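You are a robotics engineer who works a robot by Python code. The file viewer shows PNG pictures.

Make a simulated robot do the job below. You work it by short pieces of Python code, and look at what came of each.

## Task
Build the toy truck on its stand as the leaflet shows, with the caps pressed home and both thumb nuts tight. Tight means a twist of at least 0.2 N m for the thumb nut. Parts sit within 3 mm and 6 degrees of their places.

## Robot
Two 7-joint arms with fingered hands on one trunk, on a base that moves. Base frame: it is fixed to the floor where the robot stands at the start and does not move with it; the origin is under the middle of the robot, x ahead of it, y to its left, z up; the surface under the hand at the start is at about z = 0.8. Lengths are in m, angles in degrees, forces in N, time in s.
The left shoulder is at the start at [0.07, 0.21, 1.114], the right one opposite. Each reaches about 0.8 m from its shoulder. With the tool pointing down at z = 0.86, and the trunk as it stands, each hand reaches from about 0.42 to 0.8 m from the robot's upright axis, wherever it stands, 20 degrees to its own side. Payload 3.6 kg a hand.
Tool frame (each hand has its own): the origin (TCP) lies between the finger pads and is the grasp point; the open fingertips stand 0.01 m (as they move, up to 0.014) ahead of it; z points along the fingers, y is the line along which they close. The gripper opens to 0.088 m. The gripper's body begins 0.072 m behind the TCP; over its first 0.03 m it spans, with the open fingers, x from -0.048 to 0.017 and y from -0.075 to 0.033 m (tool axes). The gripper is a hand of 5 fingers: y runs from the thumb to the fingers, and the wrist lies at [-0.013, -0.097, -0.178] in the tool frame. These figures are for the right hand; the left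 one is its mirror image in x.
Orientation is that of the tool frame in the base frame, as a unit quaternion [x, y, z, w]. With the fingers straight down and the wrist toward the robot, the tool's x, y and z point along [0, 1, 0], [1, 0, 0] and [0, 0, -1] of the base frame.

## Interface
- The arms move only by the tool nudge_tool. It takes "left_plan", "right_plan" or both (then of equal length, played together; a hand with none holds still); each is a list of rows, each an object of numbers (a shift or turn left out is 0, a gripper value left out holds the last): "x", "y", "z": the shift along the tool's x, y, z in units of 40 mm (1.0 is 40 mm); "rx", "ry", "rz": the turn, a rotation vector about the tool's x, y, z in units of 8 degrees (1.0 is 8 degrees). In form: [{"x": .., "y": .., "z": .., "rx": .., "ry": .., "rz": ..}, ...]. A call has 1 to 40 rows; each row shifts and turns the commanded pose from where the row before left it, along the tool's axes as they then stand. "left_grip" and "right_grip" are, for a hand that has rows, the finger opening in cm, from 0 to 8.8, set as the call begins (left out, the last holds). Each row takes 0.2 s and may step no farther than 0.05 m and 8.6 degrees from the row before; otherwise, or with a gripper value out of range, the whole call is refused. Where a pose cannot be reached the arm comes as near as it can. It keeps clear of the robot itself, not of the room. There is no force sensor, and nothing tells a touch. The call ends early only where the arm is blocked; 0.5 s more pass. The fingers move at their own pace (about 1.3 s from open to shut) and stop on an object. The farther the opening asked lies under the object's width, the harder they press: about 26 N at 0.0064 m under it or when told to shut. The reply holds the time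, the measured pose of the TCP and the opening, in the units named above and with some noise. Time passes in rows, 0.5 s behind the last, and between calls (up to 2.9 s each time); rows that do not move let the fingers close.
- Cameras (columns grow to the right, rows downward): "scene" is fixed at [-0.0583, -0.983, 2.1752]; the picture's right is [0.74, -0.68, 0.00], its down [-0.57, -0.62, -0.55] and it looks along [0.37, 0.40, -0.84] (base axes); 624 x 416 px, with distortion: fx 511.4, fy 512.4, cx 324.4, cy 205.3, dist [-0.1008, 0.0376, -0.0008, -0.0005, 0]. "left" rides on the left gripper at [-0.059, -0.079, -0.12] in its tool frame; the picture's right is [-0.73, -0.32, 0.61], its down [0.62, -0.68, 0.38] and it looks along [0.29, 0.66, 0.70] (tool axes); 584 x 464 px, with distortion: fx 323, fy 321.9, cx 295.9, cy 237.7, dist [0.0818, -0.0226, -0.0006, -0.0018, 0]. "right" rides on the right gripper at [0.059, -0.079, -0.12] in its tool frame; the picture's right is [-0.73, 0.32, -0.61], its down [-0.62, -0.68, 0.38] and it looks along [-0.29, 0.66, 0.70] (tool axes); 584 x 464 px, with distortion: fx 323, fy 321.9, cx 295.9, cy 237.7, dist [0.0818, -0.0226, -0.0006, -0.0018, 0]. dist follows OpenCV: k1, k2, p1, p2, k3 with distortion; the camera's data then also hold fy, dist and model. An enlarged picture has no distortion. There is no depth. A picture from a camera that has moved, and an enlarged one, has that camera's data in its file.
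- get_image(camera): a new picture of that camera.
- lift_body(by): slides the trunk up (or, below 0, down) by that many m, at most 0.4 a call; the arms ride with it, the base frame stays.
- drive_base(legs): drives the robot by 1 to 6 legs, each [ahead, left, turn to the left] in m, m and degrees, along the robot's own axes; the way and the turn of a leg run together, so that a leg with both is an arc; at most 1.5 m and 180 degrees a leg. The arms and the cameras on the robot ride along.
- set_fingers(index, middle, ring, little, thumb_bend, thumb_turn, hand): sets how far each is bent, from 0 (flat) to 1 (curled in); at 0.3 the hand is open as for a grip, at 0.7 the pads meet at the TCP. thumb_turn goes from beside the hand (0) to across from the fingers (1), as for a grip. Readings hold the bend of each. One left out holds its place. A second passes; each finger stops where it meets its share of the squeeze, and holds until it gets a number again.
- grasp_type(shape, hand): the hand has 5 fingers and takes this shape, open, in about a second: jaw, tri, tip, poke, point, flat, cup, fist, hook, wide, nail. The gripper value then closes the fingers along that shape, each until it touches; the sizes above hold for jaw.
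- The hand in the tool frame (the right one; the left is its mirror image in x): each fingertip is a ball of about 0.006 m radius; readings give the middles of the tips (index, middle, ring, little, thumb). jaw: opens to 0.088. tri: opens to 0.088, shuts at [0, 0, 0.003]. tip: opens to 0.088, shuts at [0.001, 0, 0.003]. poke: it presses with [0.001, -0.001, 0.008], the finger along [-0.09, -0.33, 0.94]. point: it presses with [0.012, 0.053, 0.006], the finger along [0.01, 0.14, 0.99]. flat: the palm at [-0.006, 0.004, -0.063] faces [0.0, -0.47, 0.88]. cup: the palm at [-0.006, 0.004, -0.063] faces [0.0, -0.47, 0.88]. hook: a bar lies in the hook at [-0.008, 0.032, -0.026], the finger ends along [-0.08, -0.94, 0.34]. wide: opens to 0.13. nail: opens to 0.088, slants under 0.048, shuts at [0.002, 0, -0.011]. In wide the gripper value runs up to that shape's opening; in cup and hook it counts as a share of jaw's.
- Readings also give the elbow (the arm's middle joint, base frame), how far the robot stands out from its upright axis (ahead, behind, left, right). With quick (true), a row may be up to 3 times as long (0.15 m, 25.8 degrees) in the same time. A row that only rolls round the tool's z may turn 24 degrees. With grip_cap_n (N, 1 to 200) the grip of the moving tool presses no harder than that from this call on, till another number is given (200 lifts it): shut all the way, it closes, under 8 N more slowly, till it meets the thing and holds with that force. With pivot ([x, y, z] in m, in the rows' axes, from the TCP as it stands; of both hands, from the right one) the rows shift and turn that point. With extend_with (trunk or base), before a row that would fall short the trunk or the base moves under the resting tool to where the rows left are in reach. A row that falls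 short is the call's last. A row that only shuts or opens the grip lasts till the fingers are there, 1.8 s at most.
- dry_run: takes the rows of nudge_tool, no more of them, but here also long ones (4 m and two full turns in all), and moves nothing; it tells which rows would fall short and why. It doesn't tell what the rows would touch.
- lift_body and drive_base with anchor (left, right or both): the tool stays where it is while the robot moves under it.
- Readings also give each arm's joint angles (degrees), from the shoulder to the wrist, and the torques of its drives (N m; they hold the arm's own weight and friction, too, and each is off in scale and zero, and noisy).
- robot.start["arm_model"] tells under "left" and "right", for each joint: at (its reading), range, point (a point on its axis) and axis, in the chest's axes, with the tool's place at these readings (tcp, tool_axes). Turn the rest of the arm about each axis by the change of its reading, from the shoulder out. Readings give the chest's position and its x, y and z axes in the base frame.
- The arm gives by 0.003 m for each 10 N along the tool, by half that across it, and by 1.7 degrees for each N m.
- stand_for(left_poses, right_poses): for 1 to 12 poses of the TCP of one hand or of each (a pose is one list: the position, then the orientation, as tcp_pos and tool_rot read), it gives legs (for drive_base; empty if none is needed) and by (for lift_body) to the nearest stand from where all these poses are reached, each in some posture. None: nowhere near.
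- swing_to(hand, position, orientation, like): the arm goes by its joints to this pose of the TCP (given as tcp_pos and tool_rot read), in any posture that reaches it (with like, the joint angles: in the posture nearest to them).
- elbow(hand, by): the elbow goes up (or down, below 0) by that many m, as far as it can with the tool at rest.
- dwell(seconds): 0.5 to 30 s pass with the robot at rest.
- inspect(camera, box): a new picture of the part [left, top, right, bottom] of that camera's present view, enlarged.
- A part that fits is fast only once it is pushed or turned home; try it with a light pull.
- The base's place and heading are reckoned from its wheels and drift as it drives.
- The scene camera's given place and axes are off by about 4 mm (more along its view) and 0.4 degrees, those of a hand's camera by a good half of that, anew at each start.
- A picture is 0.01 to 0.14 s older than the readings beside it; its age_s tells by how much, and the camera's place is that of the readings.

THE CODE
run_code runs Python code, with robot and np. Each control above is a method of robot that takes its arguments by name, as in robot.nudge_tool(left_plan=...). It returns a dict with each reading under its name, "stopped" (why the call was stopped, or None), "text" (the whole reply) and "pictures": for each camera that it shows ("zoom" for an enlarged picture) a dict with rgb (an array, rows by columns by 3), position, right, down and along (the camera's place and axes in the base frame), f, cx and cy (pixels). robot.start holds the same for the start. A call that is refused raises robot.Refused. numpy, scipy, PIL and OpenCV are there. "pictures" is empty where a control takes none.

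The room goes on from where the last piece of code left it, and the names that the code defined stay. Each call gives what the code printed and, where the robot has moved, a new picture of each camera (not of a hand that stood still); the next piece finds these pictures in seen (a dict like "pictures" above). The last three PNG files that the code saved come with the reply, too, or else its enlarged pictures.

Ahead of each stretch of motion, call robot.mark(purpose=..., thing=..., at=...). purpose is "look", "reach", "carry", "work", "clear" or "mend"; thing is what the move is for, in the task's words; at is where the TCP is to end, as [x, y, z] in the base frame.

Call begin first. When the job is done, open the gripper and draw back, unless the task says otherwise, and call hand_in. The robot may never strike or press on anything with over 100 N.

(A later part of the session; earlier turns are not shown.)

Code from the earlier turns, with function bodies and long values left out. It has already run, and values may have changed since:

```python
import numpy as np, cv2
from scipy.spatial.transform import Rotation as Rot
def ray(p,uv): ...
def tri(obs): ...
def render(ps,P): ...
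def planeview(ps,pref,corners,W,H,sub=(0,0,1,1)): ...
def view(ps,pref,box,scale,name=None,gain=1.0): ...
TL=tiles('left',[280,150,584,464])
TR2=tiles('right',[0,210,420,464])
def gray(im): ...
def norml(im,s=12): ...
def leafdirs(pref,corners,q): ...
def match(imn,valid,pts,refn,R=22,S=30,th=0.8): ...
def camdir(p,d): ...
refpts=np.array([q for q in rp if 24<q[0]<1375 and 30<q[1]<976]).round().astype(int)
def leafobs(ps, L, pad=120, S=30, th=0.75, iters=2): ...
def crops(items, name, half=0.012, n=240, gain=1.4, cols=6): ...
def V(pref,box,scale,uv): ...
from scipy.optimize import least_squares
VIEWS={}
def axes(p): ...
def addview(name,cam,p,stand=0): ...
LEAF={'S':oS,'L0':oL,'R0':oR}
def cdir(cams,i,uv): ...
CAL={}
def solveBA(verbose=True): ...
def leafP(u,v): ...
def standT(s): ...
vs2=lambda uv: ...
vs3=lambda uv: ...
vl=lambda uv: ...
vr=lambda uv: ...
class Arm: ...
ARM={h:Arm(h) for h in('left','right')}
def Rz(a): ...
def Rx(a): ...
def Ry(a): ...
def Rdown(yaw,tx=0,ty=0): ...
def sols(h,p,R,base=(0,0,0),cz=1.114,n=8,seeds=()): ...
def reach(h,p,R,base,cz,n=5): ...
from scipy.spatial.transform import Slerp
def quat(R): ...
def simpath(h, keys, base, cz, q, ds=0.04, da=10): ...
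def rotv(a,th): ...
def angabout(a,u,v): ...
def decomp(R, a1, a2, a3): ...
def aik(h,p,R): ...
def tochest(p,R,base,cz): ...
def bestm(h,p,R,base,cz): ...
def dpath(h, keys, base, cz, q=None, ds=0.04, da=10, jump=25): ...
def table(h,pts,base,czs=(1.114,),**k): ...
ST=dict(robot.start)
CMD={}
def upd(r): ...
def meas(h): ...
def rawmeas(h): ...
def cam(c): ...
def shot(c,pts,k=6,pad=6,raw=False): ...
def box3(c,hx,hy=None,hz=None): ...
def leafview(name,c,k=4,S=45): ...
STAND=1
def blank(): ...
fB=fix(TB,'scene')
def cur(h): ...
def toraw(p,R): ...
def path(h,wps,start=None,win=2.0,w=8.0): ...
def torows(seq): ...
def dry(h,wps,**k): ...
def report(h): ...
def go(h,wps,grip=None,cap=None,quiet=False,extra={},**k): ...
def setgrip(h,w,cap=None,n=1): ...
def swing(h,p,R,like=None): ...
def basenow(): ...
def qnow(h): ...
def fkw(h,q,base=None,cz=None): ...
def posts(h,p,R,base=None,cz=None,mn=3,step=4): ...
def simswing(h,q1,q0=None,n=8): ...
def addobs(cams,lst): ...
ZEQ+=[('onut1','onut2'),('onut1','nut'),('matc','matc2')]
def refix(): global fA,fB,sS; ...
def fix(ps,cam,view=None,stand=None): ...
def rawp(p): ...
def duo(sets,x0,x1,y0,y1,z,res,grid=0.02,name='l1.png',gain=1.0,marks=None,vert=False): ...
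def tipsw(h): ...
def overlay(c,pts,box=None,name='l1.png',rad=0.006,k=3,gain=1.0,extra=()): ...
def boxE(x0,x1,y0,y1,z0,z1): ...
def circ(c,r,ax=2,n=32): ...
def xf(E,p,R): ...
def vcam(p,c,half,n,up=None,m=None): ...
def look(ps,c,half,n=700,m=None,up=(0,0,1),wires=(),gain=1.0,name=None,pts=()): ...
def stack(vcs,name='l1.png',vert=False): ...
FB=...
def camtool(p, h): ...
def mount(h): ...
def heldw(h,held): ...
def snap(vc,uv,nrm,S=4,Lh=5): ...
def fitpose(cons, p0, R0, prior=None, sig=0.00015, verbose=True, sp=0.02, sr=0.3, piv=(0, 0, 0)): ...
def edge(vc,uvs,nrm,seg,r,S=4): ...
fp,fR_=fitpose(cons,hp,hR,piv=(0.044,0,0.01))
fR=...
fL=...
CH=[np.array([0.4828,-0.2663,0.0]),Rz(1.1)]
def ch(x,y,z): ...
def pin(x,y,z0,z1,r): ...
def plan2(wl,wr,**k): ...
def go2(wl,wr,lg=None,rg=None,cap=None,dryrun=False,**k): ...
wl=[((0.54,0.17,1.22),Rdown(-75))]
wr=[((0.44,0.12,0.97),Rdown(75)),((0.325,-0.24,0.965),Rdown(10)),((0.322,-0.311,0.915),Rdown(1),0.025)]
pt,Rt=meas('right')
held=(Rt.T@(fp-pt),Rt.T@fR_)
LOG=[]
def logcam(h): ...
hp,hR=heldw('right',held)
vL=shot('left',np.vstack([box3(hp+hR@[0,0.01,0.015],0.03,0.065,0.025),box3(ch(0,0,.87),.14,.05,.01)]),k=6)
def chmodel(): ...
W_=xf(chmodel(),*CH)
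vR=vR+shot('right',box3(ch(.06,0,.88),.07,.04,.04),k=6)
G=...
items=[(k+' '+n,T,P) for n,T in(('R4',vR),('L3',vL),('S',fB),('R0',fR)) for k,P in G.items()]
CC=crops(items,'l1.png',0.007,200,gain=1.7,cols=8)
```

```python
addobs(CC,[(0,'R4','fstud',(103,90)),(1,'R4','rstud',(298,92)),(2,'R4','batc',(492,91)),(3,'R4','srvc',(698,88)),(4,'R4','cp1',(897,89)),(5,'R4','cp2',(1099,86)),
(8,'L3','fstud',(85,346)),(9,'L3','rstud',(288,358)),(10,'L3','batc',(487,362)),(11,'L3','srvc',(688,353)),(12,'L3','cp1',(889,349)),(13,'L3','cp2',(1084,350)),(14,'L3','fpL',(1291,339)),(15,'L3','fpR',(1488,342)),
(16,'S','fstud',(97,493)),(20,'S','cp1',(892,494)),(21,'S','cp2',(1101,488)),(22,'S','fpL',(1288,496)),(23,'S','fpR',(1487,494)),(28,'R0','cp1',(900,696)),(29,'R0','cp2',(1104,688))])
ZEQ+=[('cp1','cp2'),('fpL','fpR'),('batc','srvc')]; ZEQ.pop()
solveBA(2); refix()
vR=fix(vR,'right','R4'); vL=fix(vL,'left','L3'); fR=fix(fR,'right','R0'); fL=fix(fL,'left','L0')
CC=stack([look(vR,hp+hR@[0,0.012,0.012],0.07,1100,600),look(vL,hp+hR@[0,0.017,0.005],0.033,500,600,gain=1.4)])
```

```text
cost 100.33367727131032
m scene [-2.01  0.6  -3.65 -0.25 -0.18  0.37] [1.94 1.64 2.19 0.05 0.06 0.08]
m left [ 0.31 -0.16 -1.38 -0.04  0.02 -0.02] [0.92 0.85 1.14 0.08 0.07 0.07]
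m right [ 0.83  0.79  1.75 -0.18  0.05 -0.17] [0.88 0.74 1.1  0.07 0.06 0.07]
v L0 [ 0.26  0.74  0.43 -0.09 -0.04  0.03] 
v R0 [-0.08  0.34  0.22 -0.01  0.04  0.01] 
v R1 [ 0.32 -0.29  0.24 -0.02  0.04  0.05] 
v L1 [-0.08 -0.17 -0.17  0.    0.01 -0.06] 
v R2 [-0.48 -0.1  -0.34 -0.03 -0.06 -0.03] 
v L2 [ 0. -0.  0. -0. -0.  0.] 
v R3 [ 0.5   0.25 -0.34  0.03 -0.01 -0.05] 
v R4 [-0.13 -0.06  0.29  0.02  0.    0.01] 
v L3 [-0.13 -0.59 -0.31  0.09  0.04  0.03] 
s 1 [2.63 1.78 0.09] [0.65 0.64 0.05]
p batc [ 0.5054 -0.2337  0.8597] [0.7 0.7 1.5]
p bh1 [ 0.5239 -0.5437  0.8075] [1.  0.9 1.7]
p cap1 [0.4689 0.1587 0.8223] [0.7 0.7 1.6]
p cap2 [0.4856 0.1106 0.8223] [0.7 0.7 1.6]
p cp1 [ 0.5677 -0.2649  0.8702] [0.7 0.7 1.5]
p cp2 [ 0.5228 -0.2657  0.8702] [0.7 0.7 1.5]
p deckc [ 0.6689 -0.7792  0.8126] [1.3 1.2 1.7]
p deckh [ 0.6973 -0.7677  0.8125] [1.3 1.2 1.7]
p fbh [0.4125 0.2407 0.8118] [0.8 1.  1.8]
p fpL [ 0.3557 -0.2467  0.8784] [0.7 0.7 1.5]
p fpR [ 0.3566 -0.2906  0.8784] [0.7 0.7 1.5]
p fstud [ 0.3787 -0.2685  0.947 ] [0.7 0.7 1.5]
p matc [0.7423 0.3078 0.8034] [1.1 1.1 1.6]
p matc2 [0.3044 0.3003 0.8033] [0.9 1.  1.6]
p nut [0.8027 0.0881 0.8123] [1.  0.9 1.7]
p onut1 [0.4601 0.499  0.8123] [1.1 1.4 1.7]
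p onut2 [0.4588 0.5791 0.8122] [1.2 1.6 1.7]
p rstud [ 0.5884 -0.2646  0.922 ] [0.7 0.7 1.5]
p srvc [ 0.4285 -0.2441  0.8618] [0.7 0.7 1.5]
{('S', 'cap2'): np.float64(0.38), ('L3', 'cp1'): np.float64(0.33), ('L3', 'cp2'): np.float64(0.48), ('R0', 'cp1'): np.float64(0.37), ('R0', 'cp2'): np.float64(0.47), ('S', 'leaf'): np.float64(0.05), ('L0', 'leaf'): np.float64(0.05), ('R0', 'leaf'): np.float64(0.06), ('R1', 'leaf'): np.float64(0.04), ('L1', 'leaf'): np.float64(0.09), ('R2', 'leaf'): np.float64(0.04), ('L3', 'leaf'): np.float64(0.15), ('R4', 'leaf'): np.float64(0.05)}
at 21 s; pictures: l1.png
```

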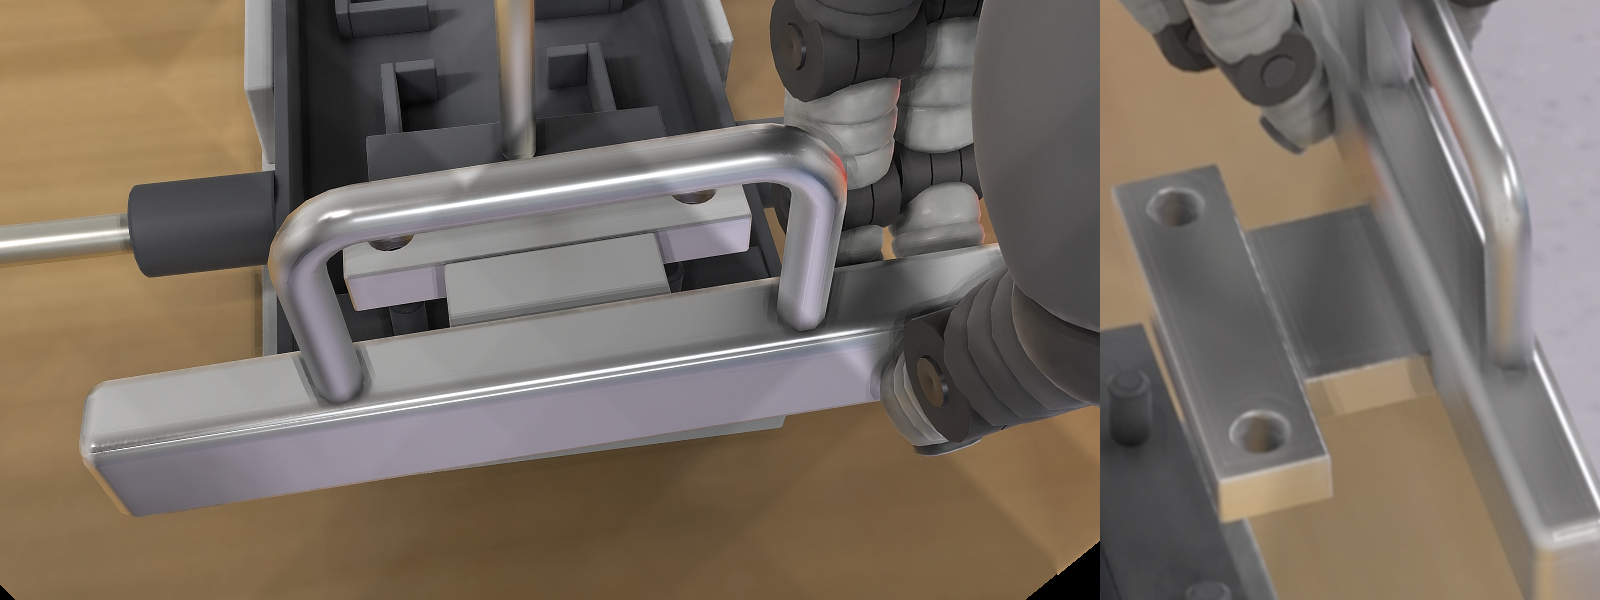

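```python
a,b=CC
cons=[(a,(346,279),(-.029,.024,.008)),(a,(354,310),(-.029,.024,0)),(a,(750,214),(.029,.024,.008)),(a,(748,249),(.029,.024,0)),
(b,(1328,454),(-.029,.024,.008)),(b,(1333,496),(-.029,.024,0)),(b,(1219,482),(-.029,.038,.008)),(b,(1224,522),(-.029,.038,0)),(b,(1115,186),(.029,.038,.008)),(b,(1216,165),(.029,.024,.008)),(b,(1258,431),(-.022,.031,.008)),(b,(1175,206),(.022,.031,.008))]
cons+=edge(a,[(180,511),(500,460),(850,405)],(0.15,1),((-.05,-.003,.002),(.05,-.003,.002)),0.002)
cons+=edge(a,[(150,373),(230,361),(900,260)],(0.15,1),((-.05,.003,.014),(.05,.003,.014)),0.002)
fp,fR_=fitpose(cons,hp,hR,piv=(0,0.031,0))
def eul(R): return np.round(Rot.from_matrix(R).as_euler('xyz',degrees=True),2)
print('holes',fp+fR_@[-.022,.031,0],fp+fR_@[.022,.031,0],eul(fR_))
pc,Rc=cur('right'); print('in cmd tool',Rc.T@(fp+fR_@[.044,0,.01]-pc))
FB=boxE(-.06,.06,-.005,.005,0,.016)+boxE(-.029,.029,.024,.038,0,.008)+circ((.022,.031,.008),.0036)+circ((-.022,.031,.008),.0036)+circ((.0285,0,.016),.003)+circ((-.0285,0,.016),.003)
P=lambda k:CAL['p',k]
d=P('rstud')-P('fstud'); cy=np.degrees(np.arctan2(d[1],d[0])); CH=[(P('rstud')+P('fstud'))/2*[1,1,0],Rz(cy)]; print(CH[0],cy)
chl=lambda X:CH[1].T@(np.array(X)-CH[0])
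for k in('fpL','fpR','cp1','cp2','batc','srvc','fstud'): print(k,chl(P(k)))
W_=xf(chmodel(),*CH)
CC2=stack([look(vR,hp+hR@[0,0.012,0.012],0.07,1100,600,wires=[xf(FB,fp,fR_),W_]),look(vL,hp+hR@[0,0.025,0.0],0.04,500,600,gain=1.4,wires=[xf(FB,fp,fR_),W_])])
```

```text
fit dp [ 3.4  -2.51 -2.06] +- [0.08 0.09 0.1 ] drot [-0.94 -0.18 -1.94] +- [0.17 0.4  0.12] res [1.03, 0.15, 0.48, 0.41, 0.2, 0.23, 0.26, 0.47, 0.1, 0.49, 0.25, 0.36, 1.16, 1.34, 0.64, 0.31, 0.37, 0.99]
holes [ 0.3476 -0.2477  0.8966] [ 0.3482 -0.2916  0.899 ] [ -5.56  -3.15 -89.22]
in cmd tool [-0.0017 -0.0037  0.0019]
[ 0.4836 -0.2666  0.    ] 1.0627457492489614
fpL [-0.1275  0.0222  0.8784]
fpR [-0.1274 -0.0216  0.8784]
cp1 [0.0841 0.0001 0.8702]
cp2 [0.0393 0.0002 0.8702]
batc [0.0225 0.0325 0.8597]
srvc [-0.0547  0.0235  0.8618]
fstud [-0.1049  0.      0.947 ]
at 21 s; pictures: l1.png
```

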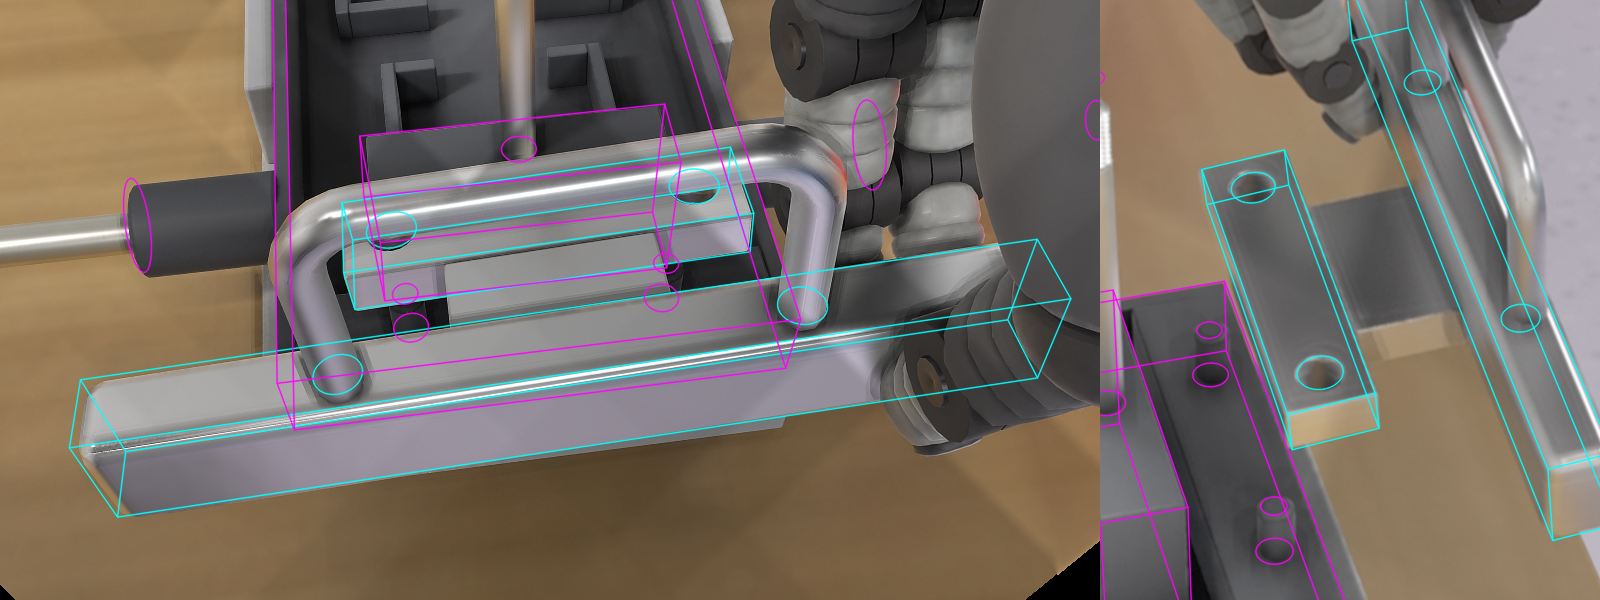

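```python
def handfor(h,now,des):
    pc,Rc=cur(h); Rd=des[1]@now[1].T; return des[0]+Rd@(pc-now[0]),Rd@Rc
def intool(h,now):
    pc,Rc=cur(h); return Rc.T@(now[0]-pc),Rc.T@now[1]
def fromtool(h,held):
    pc,Rc=cur(h); return pc+Rc@held[0],Rc@held[1]
held=intool('right',(fp,fR_))
Rdes=Rz(cy-90); pdes=ch(-.1275,0.0003,0.8805)-Rdes@[0,.031,0]
p,R=handfor('right',(fp,fR_),(pdes,Rdes))
r=go('right',[(p+[0,0,0.004],R,0.01,3),(p,R,0.004)]); logcam('right')
hp,hR=fromtool('right',held)
vR=shot('right',box3(hp+hR@[0,0.02,0.005],0.025,0.05,0.02),k=5)
vL=fix(shot('left',box3(hp+hR@[0,0.015,0.005],0.035,0.065,0.025),k=6),'left','L3')
CC=stack([look(vR,hp+hR@[0,0.02,0.005],0.05,900,700,wires=[xf(FB,hp,hR),W_]),look(vL,hp+hR@[0,0.022,0.0],0.035,700,700,gain=1.5,wires=[xf(FB,hp,hR),W_])])
```

```text
right t 22.0 at [ 0.3289 -0.3115  0.8934] err mm [-0.4  0.1  0.6] deg [0.05 0.19 0.05] grip 0.0037 q [87.0, 106.8, -133.1, 119.1, 13.2, -14.3, 67.0] cz 1.2725
cam in cmd [ 0.0568 -0.0795 -0.1205] tcp in cmd [ 0.0001 -0.0004 -0.0006]
at 22 s; pictures: scene, right, l1.png
```

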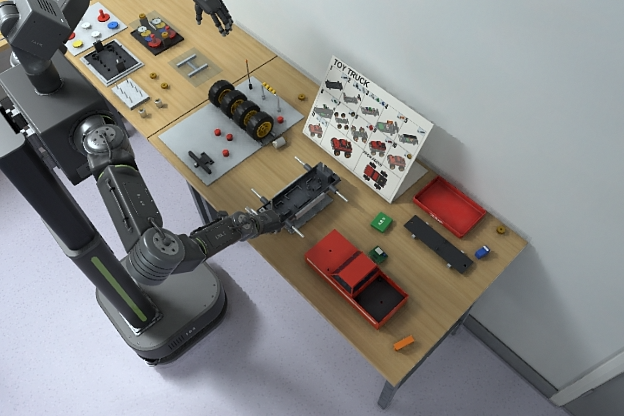

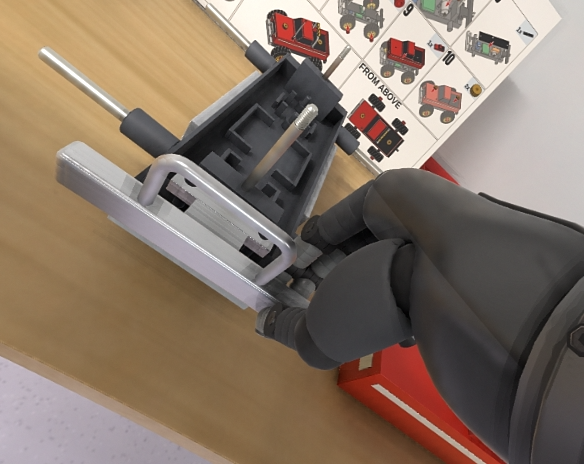

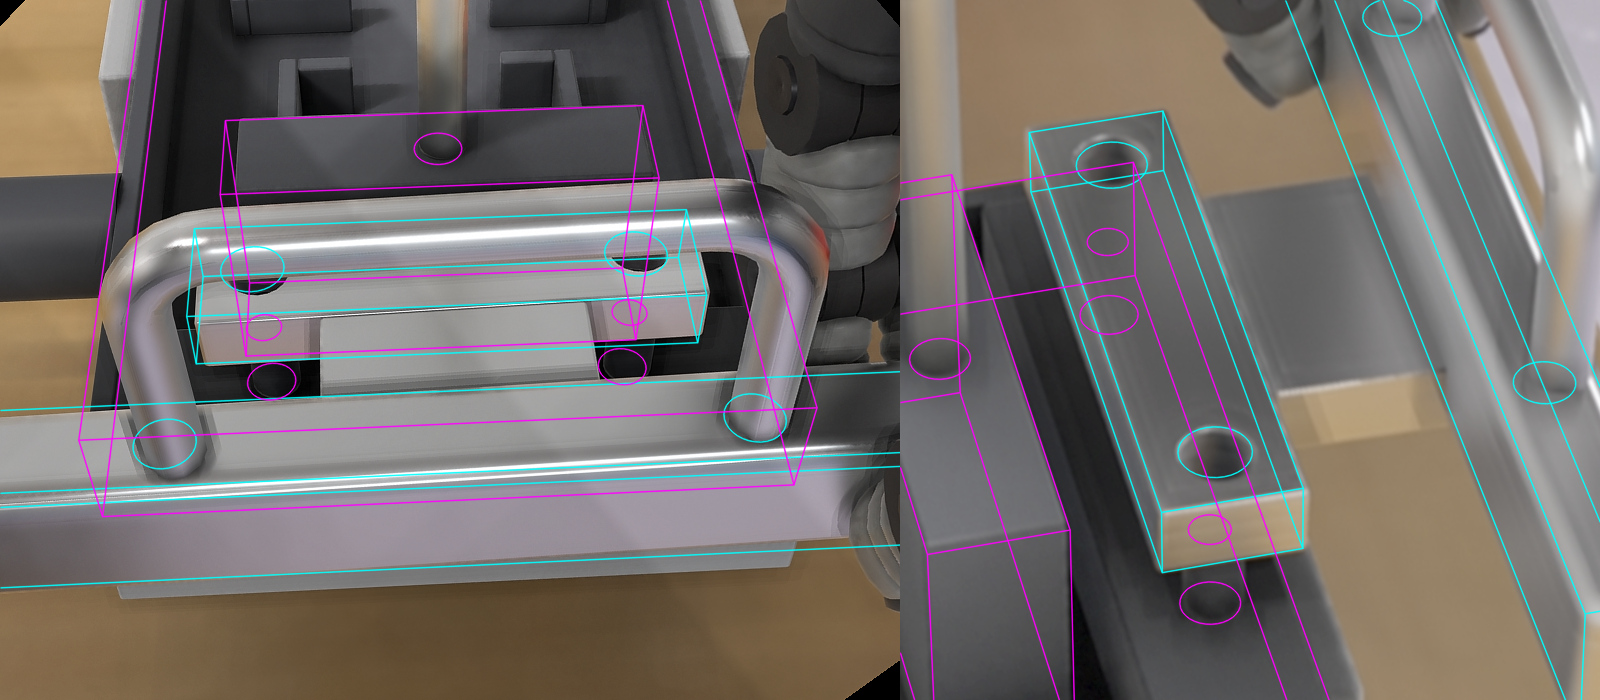

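```python
pc,Rc=cur('right')
r=go('right',[(pc+[0,0,-0.0128],Rc,0.003)])
print(ST['right_fingertips'],ST['right_joint torques'])
hp,hR=fromtool('right',held)
vR=shot('right',box3(hp+hR@[0,0.02,0.005],0.025,0.05,0.02),k=5)
vL=fix(shot('left',box3(hp+hR@[0,0.015,0.005],0.035,0.065,0.025),k=6),'left','L3')
CC=stack([look(vR,hp+hR@[0,0.02,0.005],0.05,700,500,wires=[xf(FB,hp,hR)]),look(vL,hp+hR@[0,0.022,0.0],0.04,700,500,gain=1.5,wires=[xf(FB,hp,hR)])])
```

```text
right t 23.7 at [ 0.33   -0.3122  0.8794] err mm [ 0.7 -0.6 -0.6] deg [0.05 0.19 0.05] grip 0.0034 q [92.9, 106.1, -139.9, 117.4, 9.1, -14.1, 70.0] cz 1.2725
[[0.0057, 0.0068, 0.0037], [-0.0086, 0.0071, 0.0034], [-0.0213, -0.0044, -0.0547], [-0.0311, -0.0045, -0.0589], [-0.0011, -0.0122, 0.0026]] [1.79, -0.54, 3.22, 0.74, -0.18, 0.26, 0.15]
at 24 s; pictures: scene, right, l1.png
```

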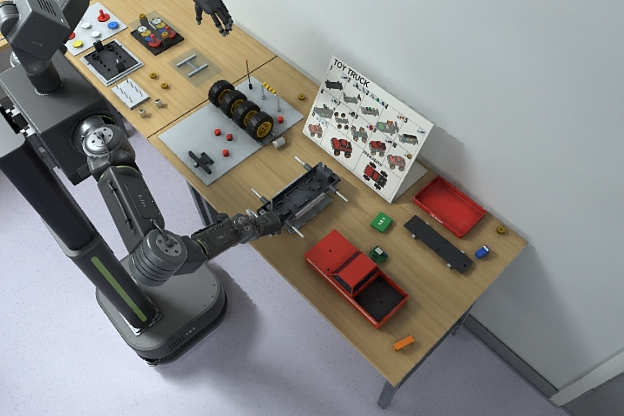

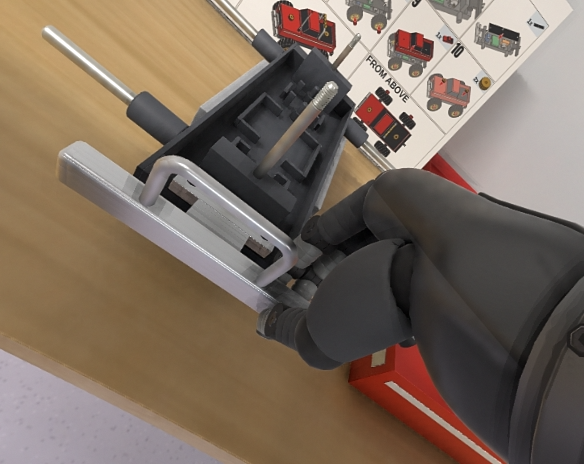

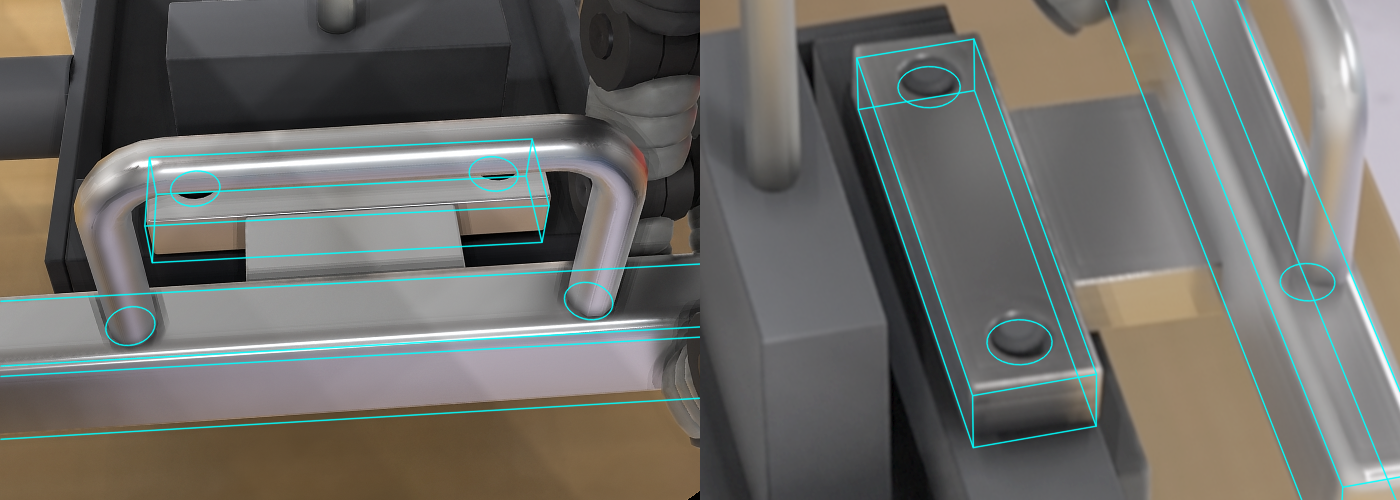

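```python
CC=stack([look(vL,hp+hR@[-0.022,0.031,0.004],0.014,500,500,gain=1.8),look(vR,hp+hR@[-0.022,0.028,0.004],0.014,500,500,gain=1.8),look(vR,hp+hR@[0.022,0.028,0.004],0.014,500,500,gain=1.8)])
```

```text
at 24 s; pictures: l1.png
```

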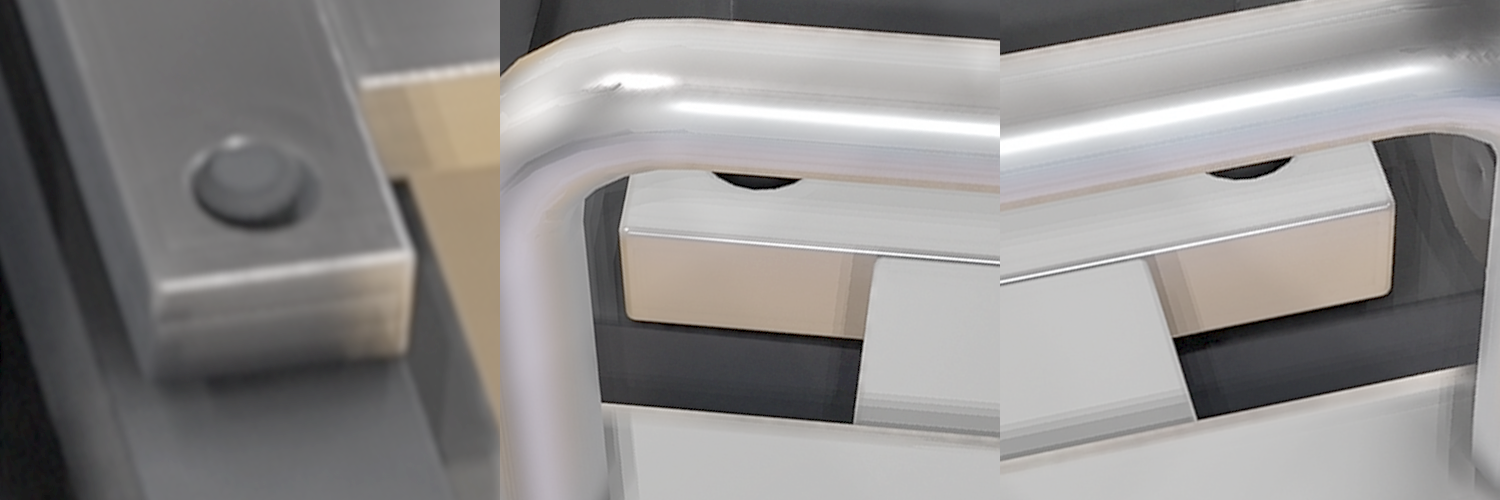

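```python
pc,Rc=cur('right')
robot.mark(purpose='clear',thing='front bumper',at=[float(pc[0]),float(pc[1]-0.01),0.95])
r=setgrip('right',0.026)
r=go('right',[(pc+[0,-0.003,0.02],Rc,0.01),(pc+[-0.003,-0.01,0.07],Rc,0.025)])
vL=fix(shot('left',box3(hp+hR@[0,0.015,0.005],0.035,0.065,0.025),k=6),'left','L3')
vR=shot('right',box3(hp+hR@[0,0.02,0.005],0.025,0.065,0.02),k=5)
FBseat=(ch(-.1275,0,0.869)-Rdes@[0,.031,0],Rdes)
CC=stack([look(vR,hp+hR@[0,0.015,0.005],0.07,800,500,wires=[xf(FB,*FBseat)]),look(vL,hp+hR@[0,0.015,0.0],0.06,600,500,gain=1.5,wires=[xf(FB,*FBseat)])])
w=[((0.335,-0.29,1.0),Rdown(20)),((0.38,-0.05,1.0),Rdown(90)),((0.35,0.12,0.93),Rdown(179))]
r=dry('right',w+[((0.343,0.134,0.816),Rdown(179)),((0.35,0.12,0.93),Rdown(179)),((0.48,-0.08,1.0),Rdown(90)),((0.642,-0.308,0.95),Rdown(1)),((0.642,-0.308,0.881),Rdown(1))])
```

```text
right t 25.6 at [ 0.3301 -0.3122  0.8794] err mm [ 0.8 -0.6 -0.6] deg [0.05 0.19 0.05] grip 0.0263 q [92.9, 106.1, -139.9, 117.4, 9.1, -14.1, 70.0] cz 1.2725
  tips [[0.0073, 0.0186, 0.0043], [-0.0081, 0.0192, 0.0023], [-0.0204, -0.0058, -0.0471], [-0.0319, -0.0062, -0.0525], [0.0002, -0.0205, 0.002]] bend [0.58, 0.59, 0.95, 0.97, 0.57, 1.0]
right t 27.5 at [ 0.327  -0.3197  0.9502] err mm [0.7 1.9 0.2] deg [-0.03  0.1   0.04] grip 0.0263 q [63.1, 111.7, -105.0, 124.9, 31.9, -13.1, 54.7] cz 1.2725
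dry 40 rows: every row is in reach
right fingertips at the last pose, as now bent (base frame): [[0.658, -0.302, 0.877], [0.658, -0.317, 0.878], [0.634, -0.331, 0.928], [0.633, -0.34, 0.933], [0.619, -0.31, 0.879]]
at 27 s; pictures: scene, right, l1.png
```

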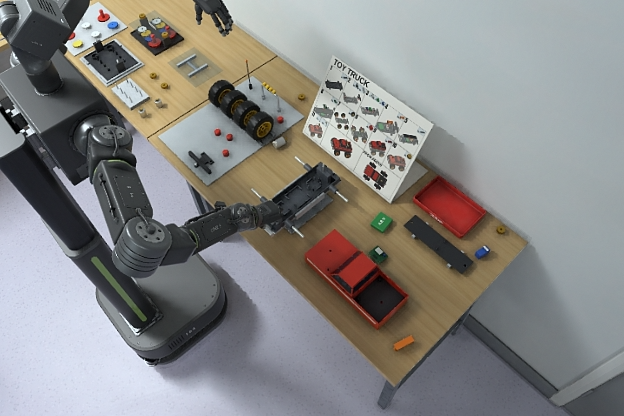

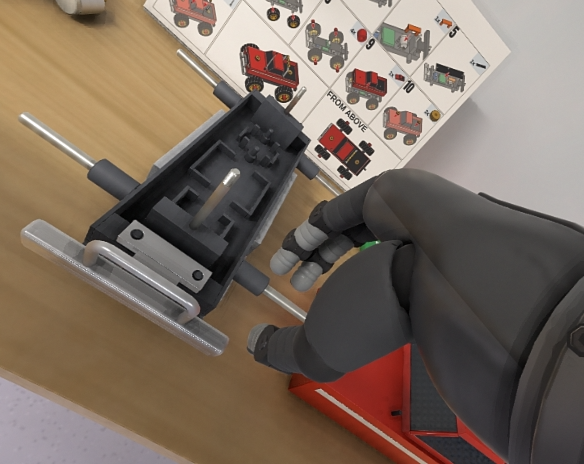

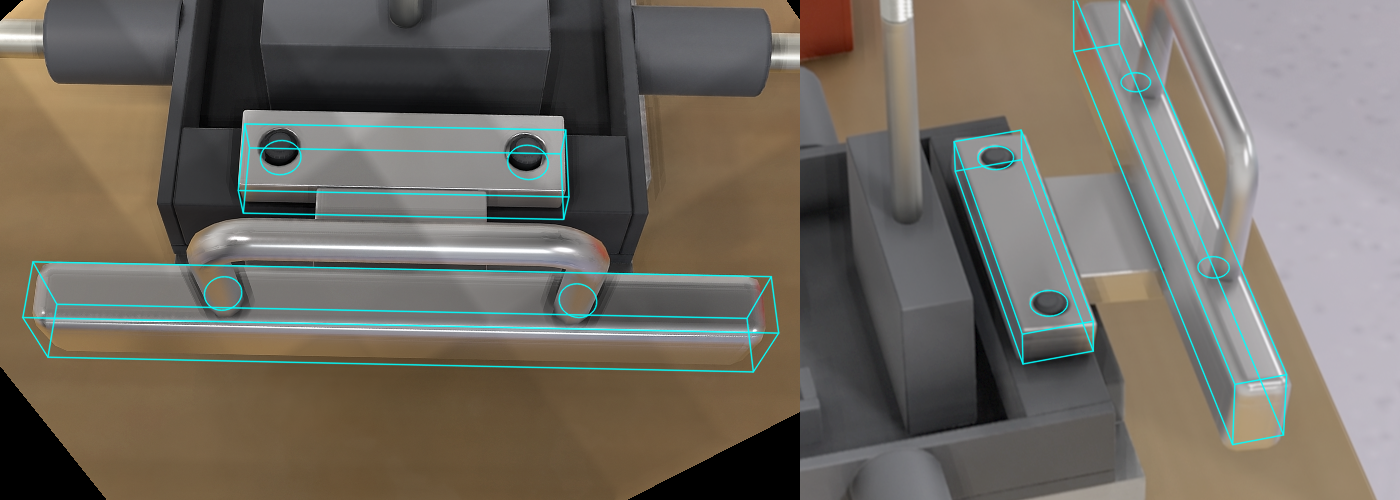

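```python
VC={}
def fix(ps,cam,view=None,stand=None):
    if isinstance(ps,dict): return fix([ps],cam,view,stand)[0]
    p=ps[0]; raw=p.get('raw') or dict(position=p['position'],right=p['right'],down=p['down'],along=p['along'],stand=STAND)
    R0=axes(raw); m=CAL['m',cam].copy()
    if view is not None and cam!='scene': m=m+CAL['v',view]; stand=VIEWS[view]['stand']
    elif cam!='scene': m=m+VC.get((cam,tuple(raw['position'])),0)
    if stand is None: stand=raw['stand']
    R=R0@Rot.from_rotvec(m[3:]).as_matrix(); t=raw['position']+R0@m[:3]
    if cam!='scene':
        Rs,tt=standT(stand); R=Rs@R; t=Rs@t+tt
    return [dict(q,position=t,right=R[:,0],down=R[:,1],along=R[:,2],raw=raw) for q in ps]
def leafP3(idx):
    L=CAL['L',0]; q=refpts[idx]/[1400,1000]; return (L[:3]+q[:,:1]*L[3:6]+q[:,1:]*L[6:9])/(1+q@L[9:])[:,None]
def reg(c,pts=(),leaf=True,sp=0.0008,sr=0.08):
    # refine this one view; pts: (camdir, world point)
    D=[];X=[];Wt=[]
    if leaf:
        leafview('_tmp',c); VIEWS.pop('_tmp'); o=LEAF.pop('_tmp',None)
        if o is not None: D+=list(o[1]); X+=list(leafP3(o[0])); Wt+=[0.0002*np.sqrt(len(o[0])/8)]*len(o[0])
    for d,Pw in pts: D.append(d); X.append(Pw); Wt.append(0.0002)
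    if not D: return
    D=np.array(D);X=np.array(X);Wt=np.array(Wt); p=cam(c); key=(c,tuple(p['position']))
    def res(x):
        VC[key]=x; q=fix(p,c); e=(X-q['position'])@axes(q)
        return np.r_[(np.cross(e,D)/Wt[:,None]).ravel(),x[:3]/sp,x[3:]/np.radians(sr)]
    s=least_squares(res,np.zeros(6),x_scale=1e-3); res(s.x); print('reg',c,np.round(s.x*[1e3,1e3,1e3,57.3,57.3,57.3],2),'cost %.1f'%(2*s.cost))
VC['left',tuple(cam('left')['position'])]=CAL['v','L3']
reg('right'); vR=fix(vR,'right')
CC=stack([look(vR,hp+hR@[0,0.015,0.005],0.07,1000,560,wires=[xf(FB,*FBseat),W_]),look(vL,hp+hR@[-0.04,0.015,0.004],0.03,560,560,gain=1.5,wires=[xf(FB,*FBseat)])])
```

```text
_tmp 163 leaflet points
reg right [-0.32  1.39 -1.4  -0.06  0.02  0.03] cost 8.5
at 27 s; pictures: l1.png
```

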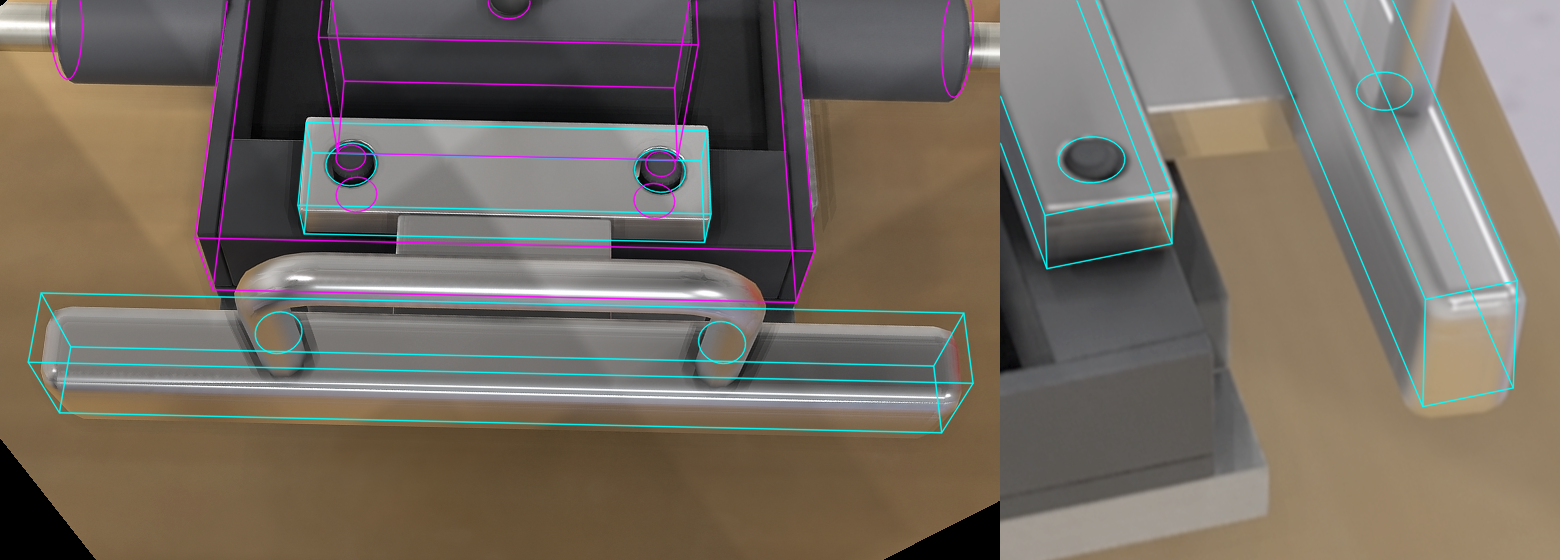

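```python
CC=stack([look(vR,hp+hR@[0,0.02,0.005],0.04,800,640),look(vL,hp+hR@[-0.02,0.016,0.012],0.034,760,640,gain=1.3)])
```

```text
at 27 s; pictures: l1.png
```

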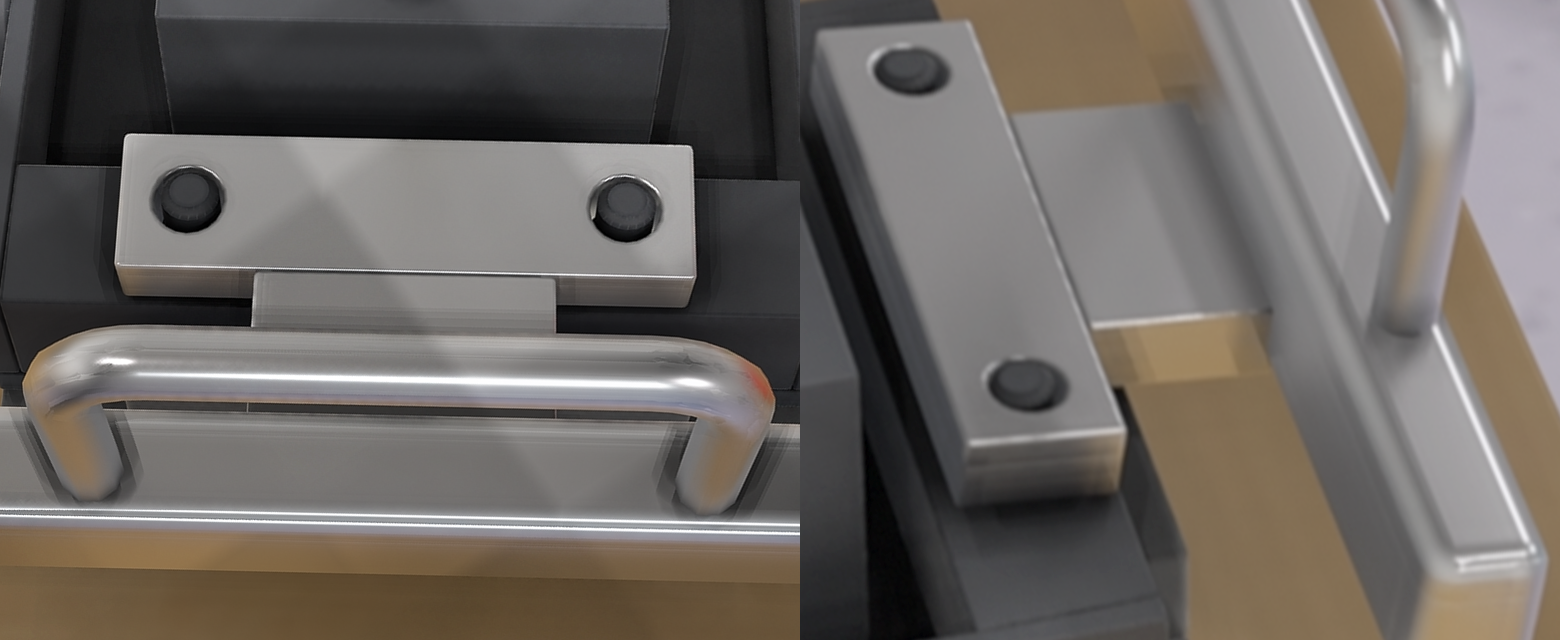

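```python
a,b=CC
cons=[(a,(123,133),(-.029,.038,.008)),(a,(693,145),(.029,.038,.008)),(a,(115,265),(-.029,.024,.008)),(a,(696,277),(.029,.024,.008)),(a,(124,296),(-.029,.024,0)),(a,(688,308),(.029,.024,0)),
(b,(968,443),(-.029,.038,.008)),(b,(1126,428),(-.029,.024,.008)),(b,(1120,492),(-.029,.024,0)),(b,(816,32),(.029,.038,.008)),(b,(972,19),(.029,.024,.008))]
fp,fR_=fitpose(cons,*FBseat,piv=(0,0.031,0)); print(eul(fR_))
for ua,ub in[((123,133),(968,443)),((115,265),(1126,428)),((693,145),(816,32)),((696,277),(972,19))]:
    X,res=tri([(a,np.array(ua)-a['off']),(b,np.array(ub)-b['off'])]); print(chl(X),res)
# hoop leg direction from its silhouettes in the left view
dirs=[]
for u1,u2 in[((1377,290),(1402,150)),((1440,295),(1467,150))]:
    n=np.cross(ray(b,np.array(u1)-b['off']),ray(b,np.array(u2)-b['off'])); d=np.cross(n,CH[1][:,1]); d/=np.linalg.norm(d); print(np.degrees(np.arcsin(d@CH[1][:,0]))*np.sign(d[2]))
```

```text
fit dp [ 0.55 -0.    0.04] +- [0.11 0.06 0.1 ] drot [ 0.56 -6.46  0.22] +- [0.2  0.67 0.14] res [0.67, 0.62, 0.16, 0.09, 0.19, 0.15, 0.26, 0.3, 0.54, 0.23, 0.92]
[  6.47   0.43 -88.7 ]
[-0.1206  0.0291  0.8783] [0.0002 0.0002]
[-0.135   0.0289  0.8762] [0.0002 0.0002]
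[-0.1204 -0.029   0.8778] [0.0002 0.0002]
[-0.1353 -0.0288  0.8763] [0.0004 0.0004]
-6.937247755635423
-6.946928039134937
at 27 s; pictures: none, as the robot has not moved
```

```python
Rp=Rx(20)@Rdown(1)
tip=np.array([0.001,-0.001,0.008]); tgt=ch(-.1265,-0.010,0.877)
ballc=tip-np.array([-0.09,-0.33,0.94])*0.006
pp=tgt+[0,0,0.006]-Rp@ballc
robot.mark(purpose='work',thing='front bumper',at=[float(x) for x in pp])
r=upd(robot.grasp_type(shape='poke',hand='right')); print(r['right_fingertips'],r['right_bend'])
T=np.array(r['right_fingertips'])@Rp.T+pp
for t in T: print(chl(t))
print(Rp[:,2],pp)
r=dry('right',[(pp+[0,-0.008,0.04],Rp,0.02),(pp-[0,0,0.005],Rp,0.006)])
_=overlay('right',tipsw('right'),k=2)
```

```text
[[0.001, 0.0032, 0.0028], [-0.0079, -0.0033, -0.0377], [-0.0205, -0.0064, -0.0423], [-0.0312, -0.007, -0.047], [0.0106, 0.0013, -0.0312]] [0.68, 0.92, 0.92, 0.93, 1.0, 0.9]
[-0.1243 -0.0104  0.8824]
[-0.131  -0.0326  0.9174]
[-0.1342 -0.046   0.9174]
[-0.1348 -0.0576  0.9181]
[-0.1264 -0.013   0.9176]
[ 0.      0.342  -0.9397] [ 0.3563 -0.2812  0.8847]
dry 13 rows: every row is in reach
right fingertips at the last pose, as now bent (base frame): [[0.356, -0.281, 0.877], [0.351, -0.303, 0.913], [0.348, -0.317, 0.912], [0.347, -0.328, 0.913], [0.354, -0.283, 0.913]]
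at 29 s; pictures: scene, right, l1.png
```

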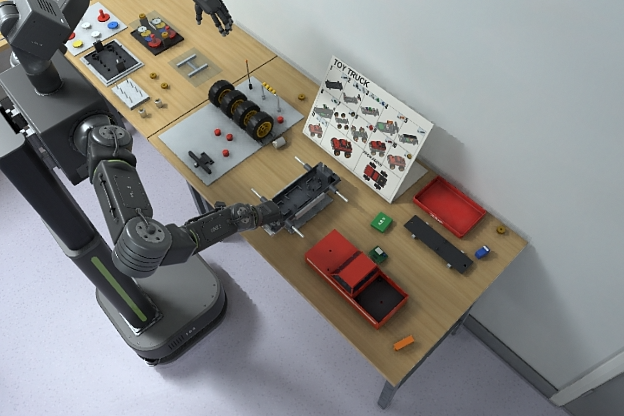

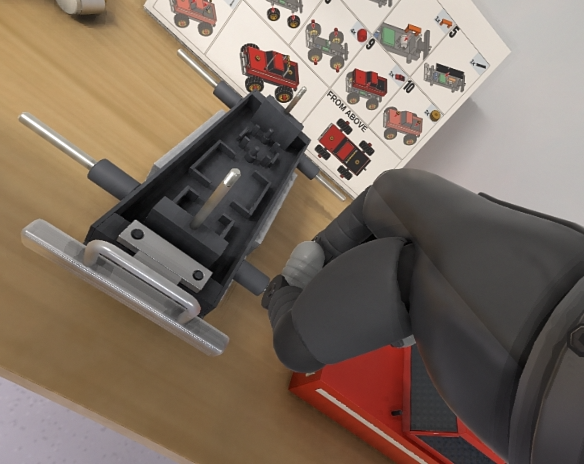

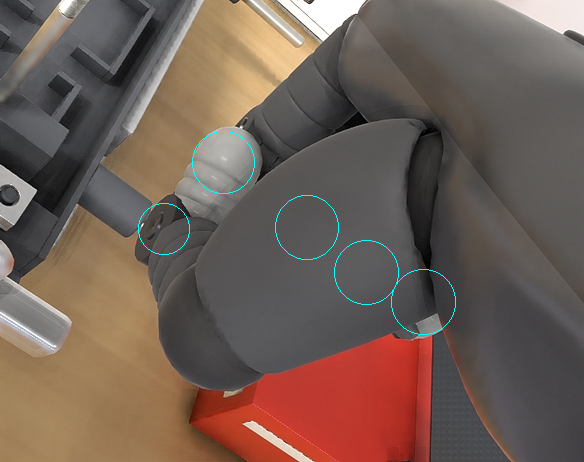

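```python
r=upd(robot.set_fingers(thumb_bend=0.1,hand='right')); print(r['right_fingertips'],r['right_bend'])
ballc=np.array([0.001,0.002,0.003]); pp=tgt+[0,0,0.006]-Rp@ballc
r=go('right',[(pp+[0,-0.012,0.035],Rp,0.02),(pp+[0,0,0.004],Rp,0.01)])
vL=shot('left',box3(hp+hR@[0,0.015,0.02],0.04,0.065,0.045),k=6)
CC=stack([look(vL,hp+hR@[0.0,0.016,0.025],0.06,760,640,gain=1.3,wires=[xf(FB,*FBseat)])])
print(ST['right_joint torques'])
```

```text
[[0.0025, 0.0021, 0.0031], [-0.0075, -0.0034, -0.0384], [-0.021, -0.0063, -0.0471], [-0.0314, -0.0072, -0.0523], [-0.0001, -0.0468, -0.0001]] [0.7, 0.93, 0.95, 0.96, 0.38, 1.0]
right t 33.1 at [ 0.3557 -0.2823  0.8878] err mm [ 0.5 -1.3 -1.7] deg [-0.05  0.14 -0.15] grip 0.0485 q [8.0, 96.9, -60.9, 110.3, 55.6, 3.4, 48.8] cz 1.2725
[4.6, 7.43, 2.96, -0.46, 0.0, 0.51, 0.09]
at 33 s; pictures: scene, right, l1.png
```

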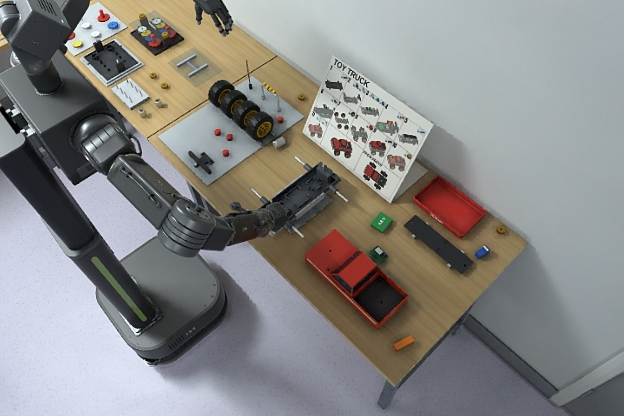

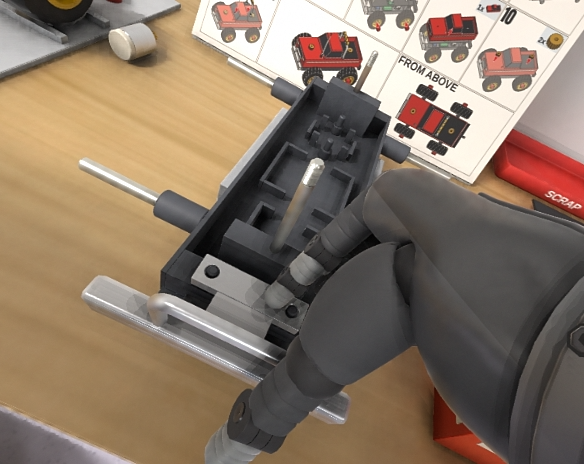

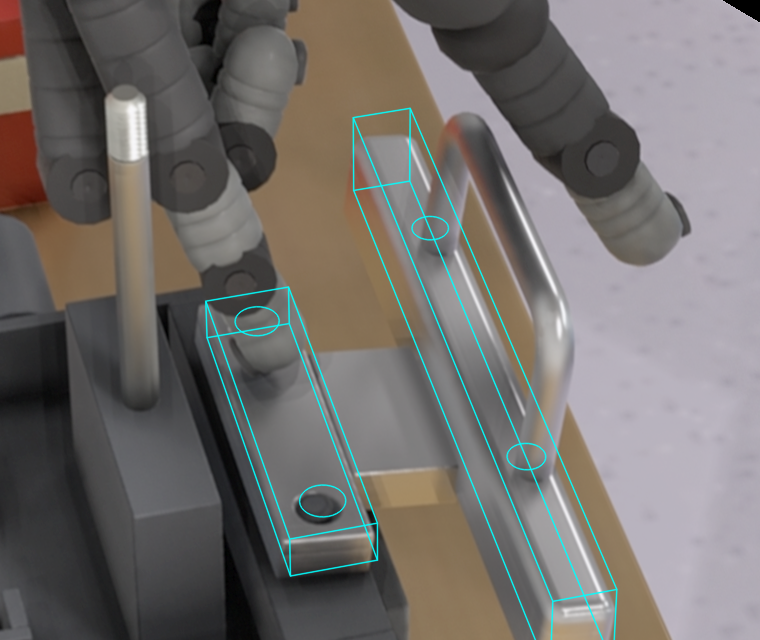

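```python
FROZEN={}
_fix=fix
def fix(ps,cam,view=None,stand=None):
    out=_fix(ps,cam,view,stand) if not isinstance(ps,dict) else None
    if out is None: return fix([ps],cam,view,stand)[0]
    if cam in FROZEN and view is None and np.linalg.norm(out[0]['position']-FROZEN[cam]['position'])<0.005:
        out=[dict(q,**FROZEN[cam]) for q in out]
    return out
def freeze(c,p): FROZEN[c]={k:p[k] for k in('position','right','down','along')}
W3=VIEWS['L3']; freeze('left',fix(dict(position=W3['t'],right=W3['R'][:,0],down=W3['R'][:,1],along=W3['R'][:,2]),'left','L3'))
def wrench(h,dtau):
    base,cz=basenow(); p,R,Pj,A=ARM[h].fk(qnow(h),True); J=np.cross(A,p-Pj)
    w=np.array([1,1,1,1.5,5,5,8.]); F=np.linalg.lstsq(J*w[:,None],np.array(dtau)*w,rcond=None)[0]
    return np.round(Rz(base[2])@F,1)
tau0=np.array(ST['right_joint torques'])
r=go('right',[(pp+[0.0015,0,0.001],Rp,0.003),(pp+[0.0015,0,-0.0055],Rp,0.002)])
print(ST['right_fingertips'][0],'force on part',wrench('right',np.array(ST['right_joint torques'])-tau0))
vL=shot('left',box3(hp+hR@[0,0.015,0.02],0.04,0.065,0.045),k=6)
CC=stack([look(vL,hp+hR@[0.0,0.016,0.02],0.05,760,640,gain=1.3,wires=[xf(FB,*FBseat)])])
```

```text
right t 34.7 at [ 0.3576 -0.2809  0.8864] err mm [ 0.9 -0.   6.4] deg [ 0.03 -0.45 -0.08] grip 0.0475 q [8.6, 95.9, -61.2, 109.5, 55.8, 3.4, 48.0] cz 1.2719
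[0.002, -0.0004, 0.0018] force on part [ -4.3   2.2 -10.9]
at 35 s; pictures: scene, l1.png
```

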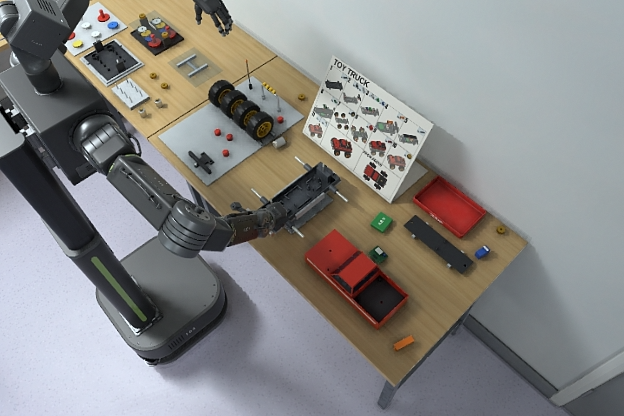

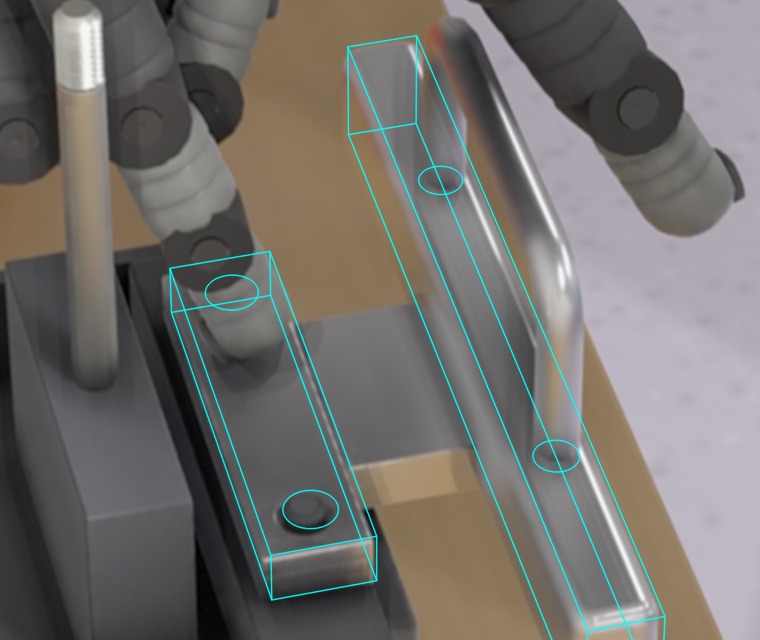

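```python
robot.mark(purpose='clear',thing='front bumper',at=[float(pp[0]),float(pp[1]-0.02),0.95])
r=go('right',[(pp+[0.0015,-0.003,0.012],Rp,0.008),(pp+[0,-0.025,0.06],Rp,0.025)])
vL=shot('left',box3(hp+hR@[0,0.015,0.02],0.04,0.065,0.045),k=6)
CC=stack([look(vL,hp+hR@[-0.015,0.016,0.012],0.04,760,700,gain=1.3,wires=[xf(FB,*FBseat)])])
```

```text
right t 36.6 at [ 0.3552 -0.3046  0.9457] err mm [-0.1  1.4  0.2] deg [ 0.03  0.06 -0.16] grip 0.0493 q [-5.1, 110.5, -50.2, 113.2, 51.4, 12.0, 61.7] cz 1.2714
at 37 s; pictures: scene, right, l1.png
```

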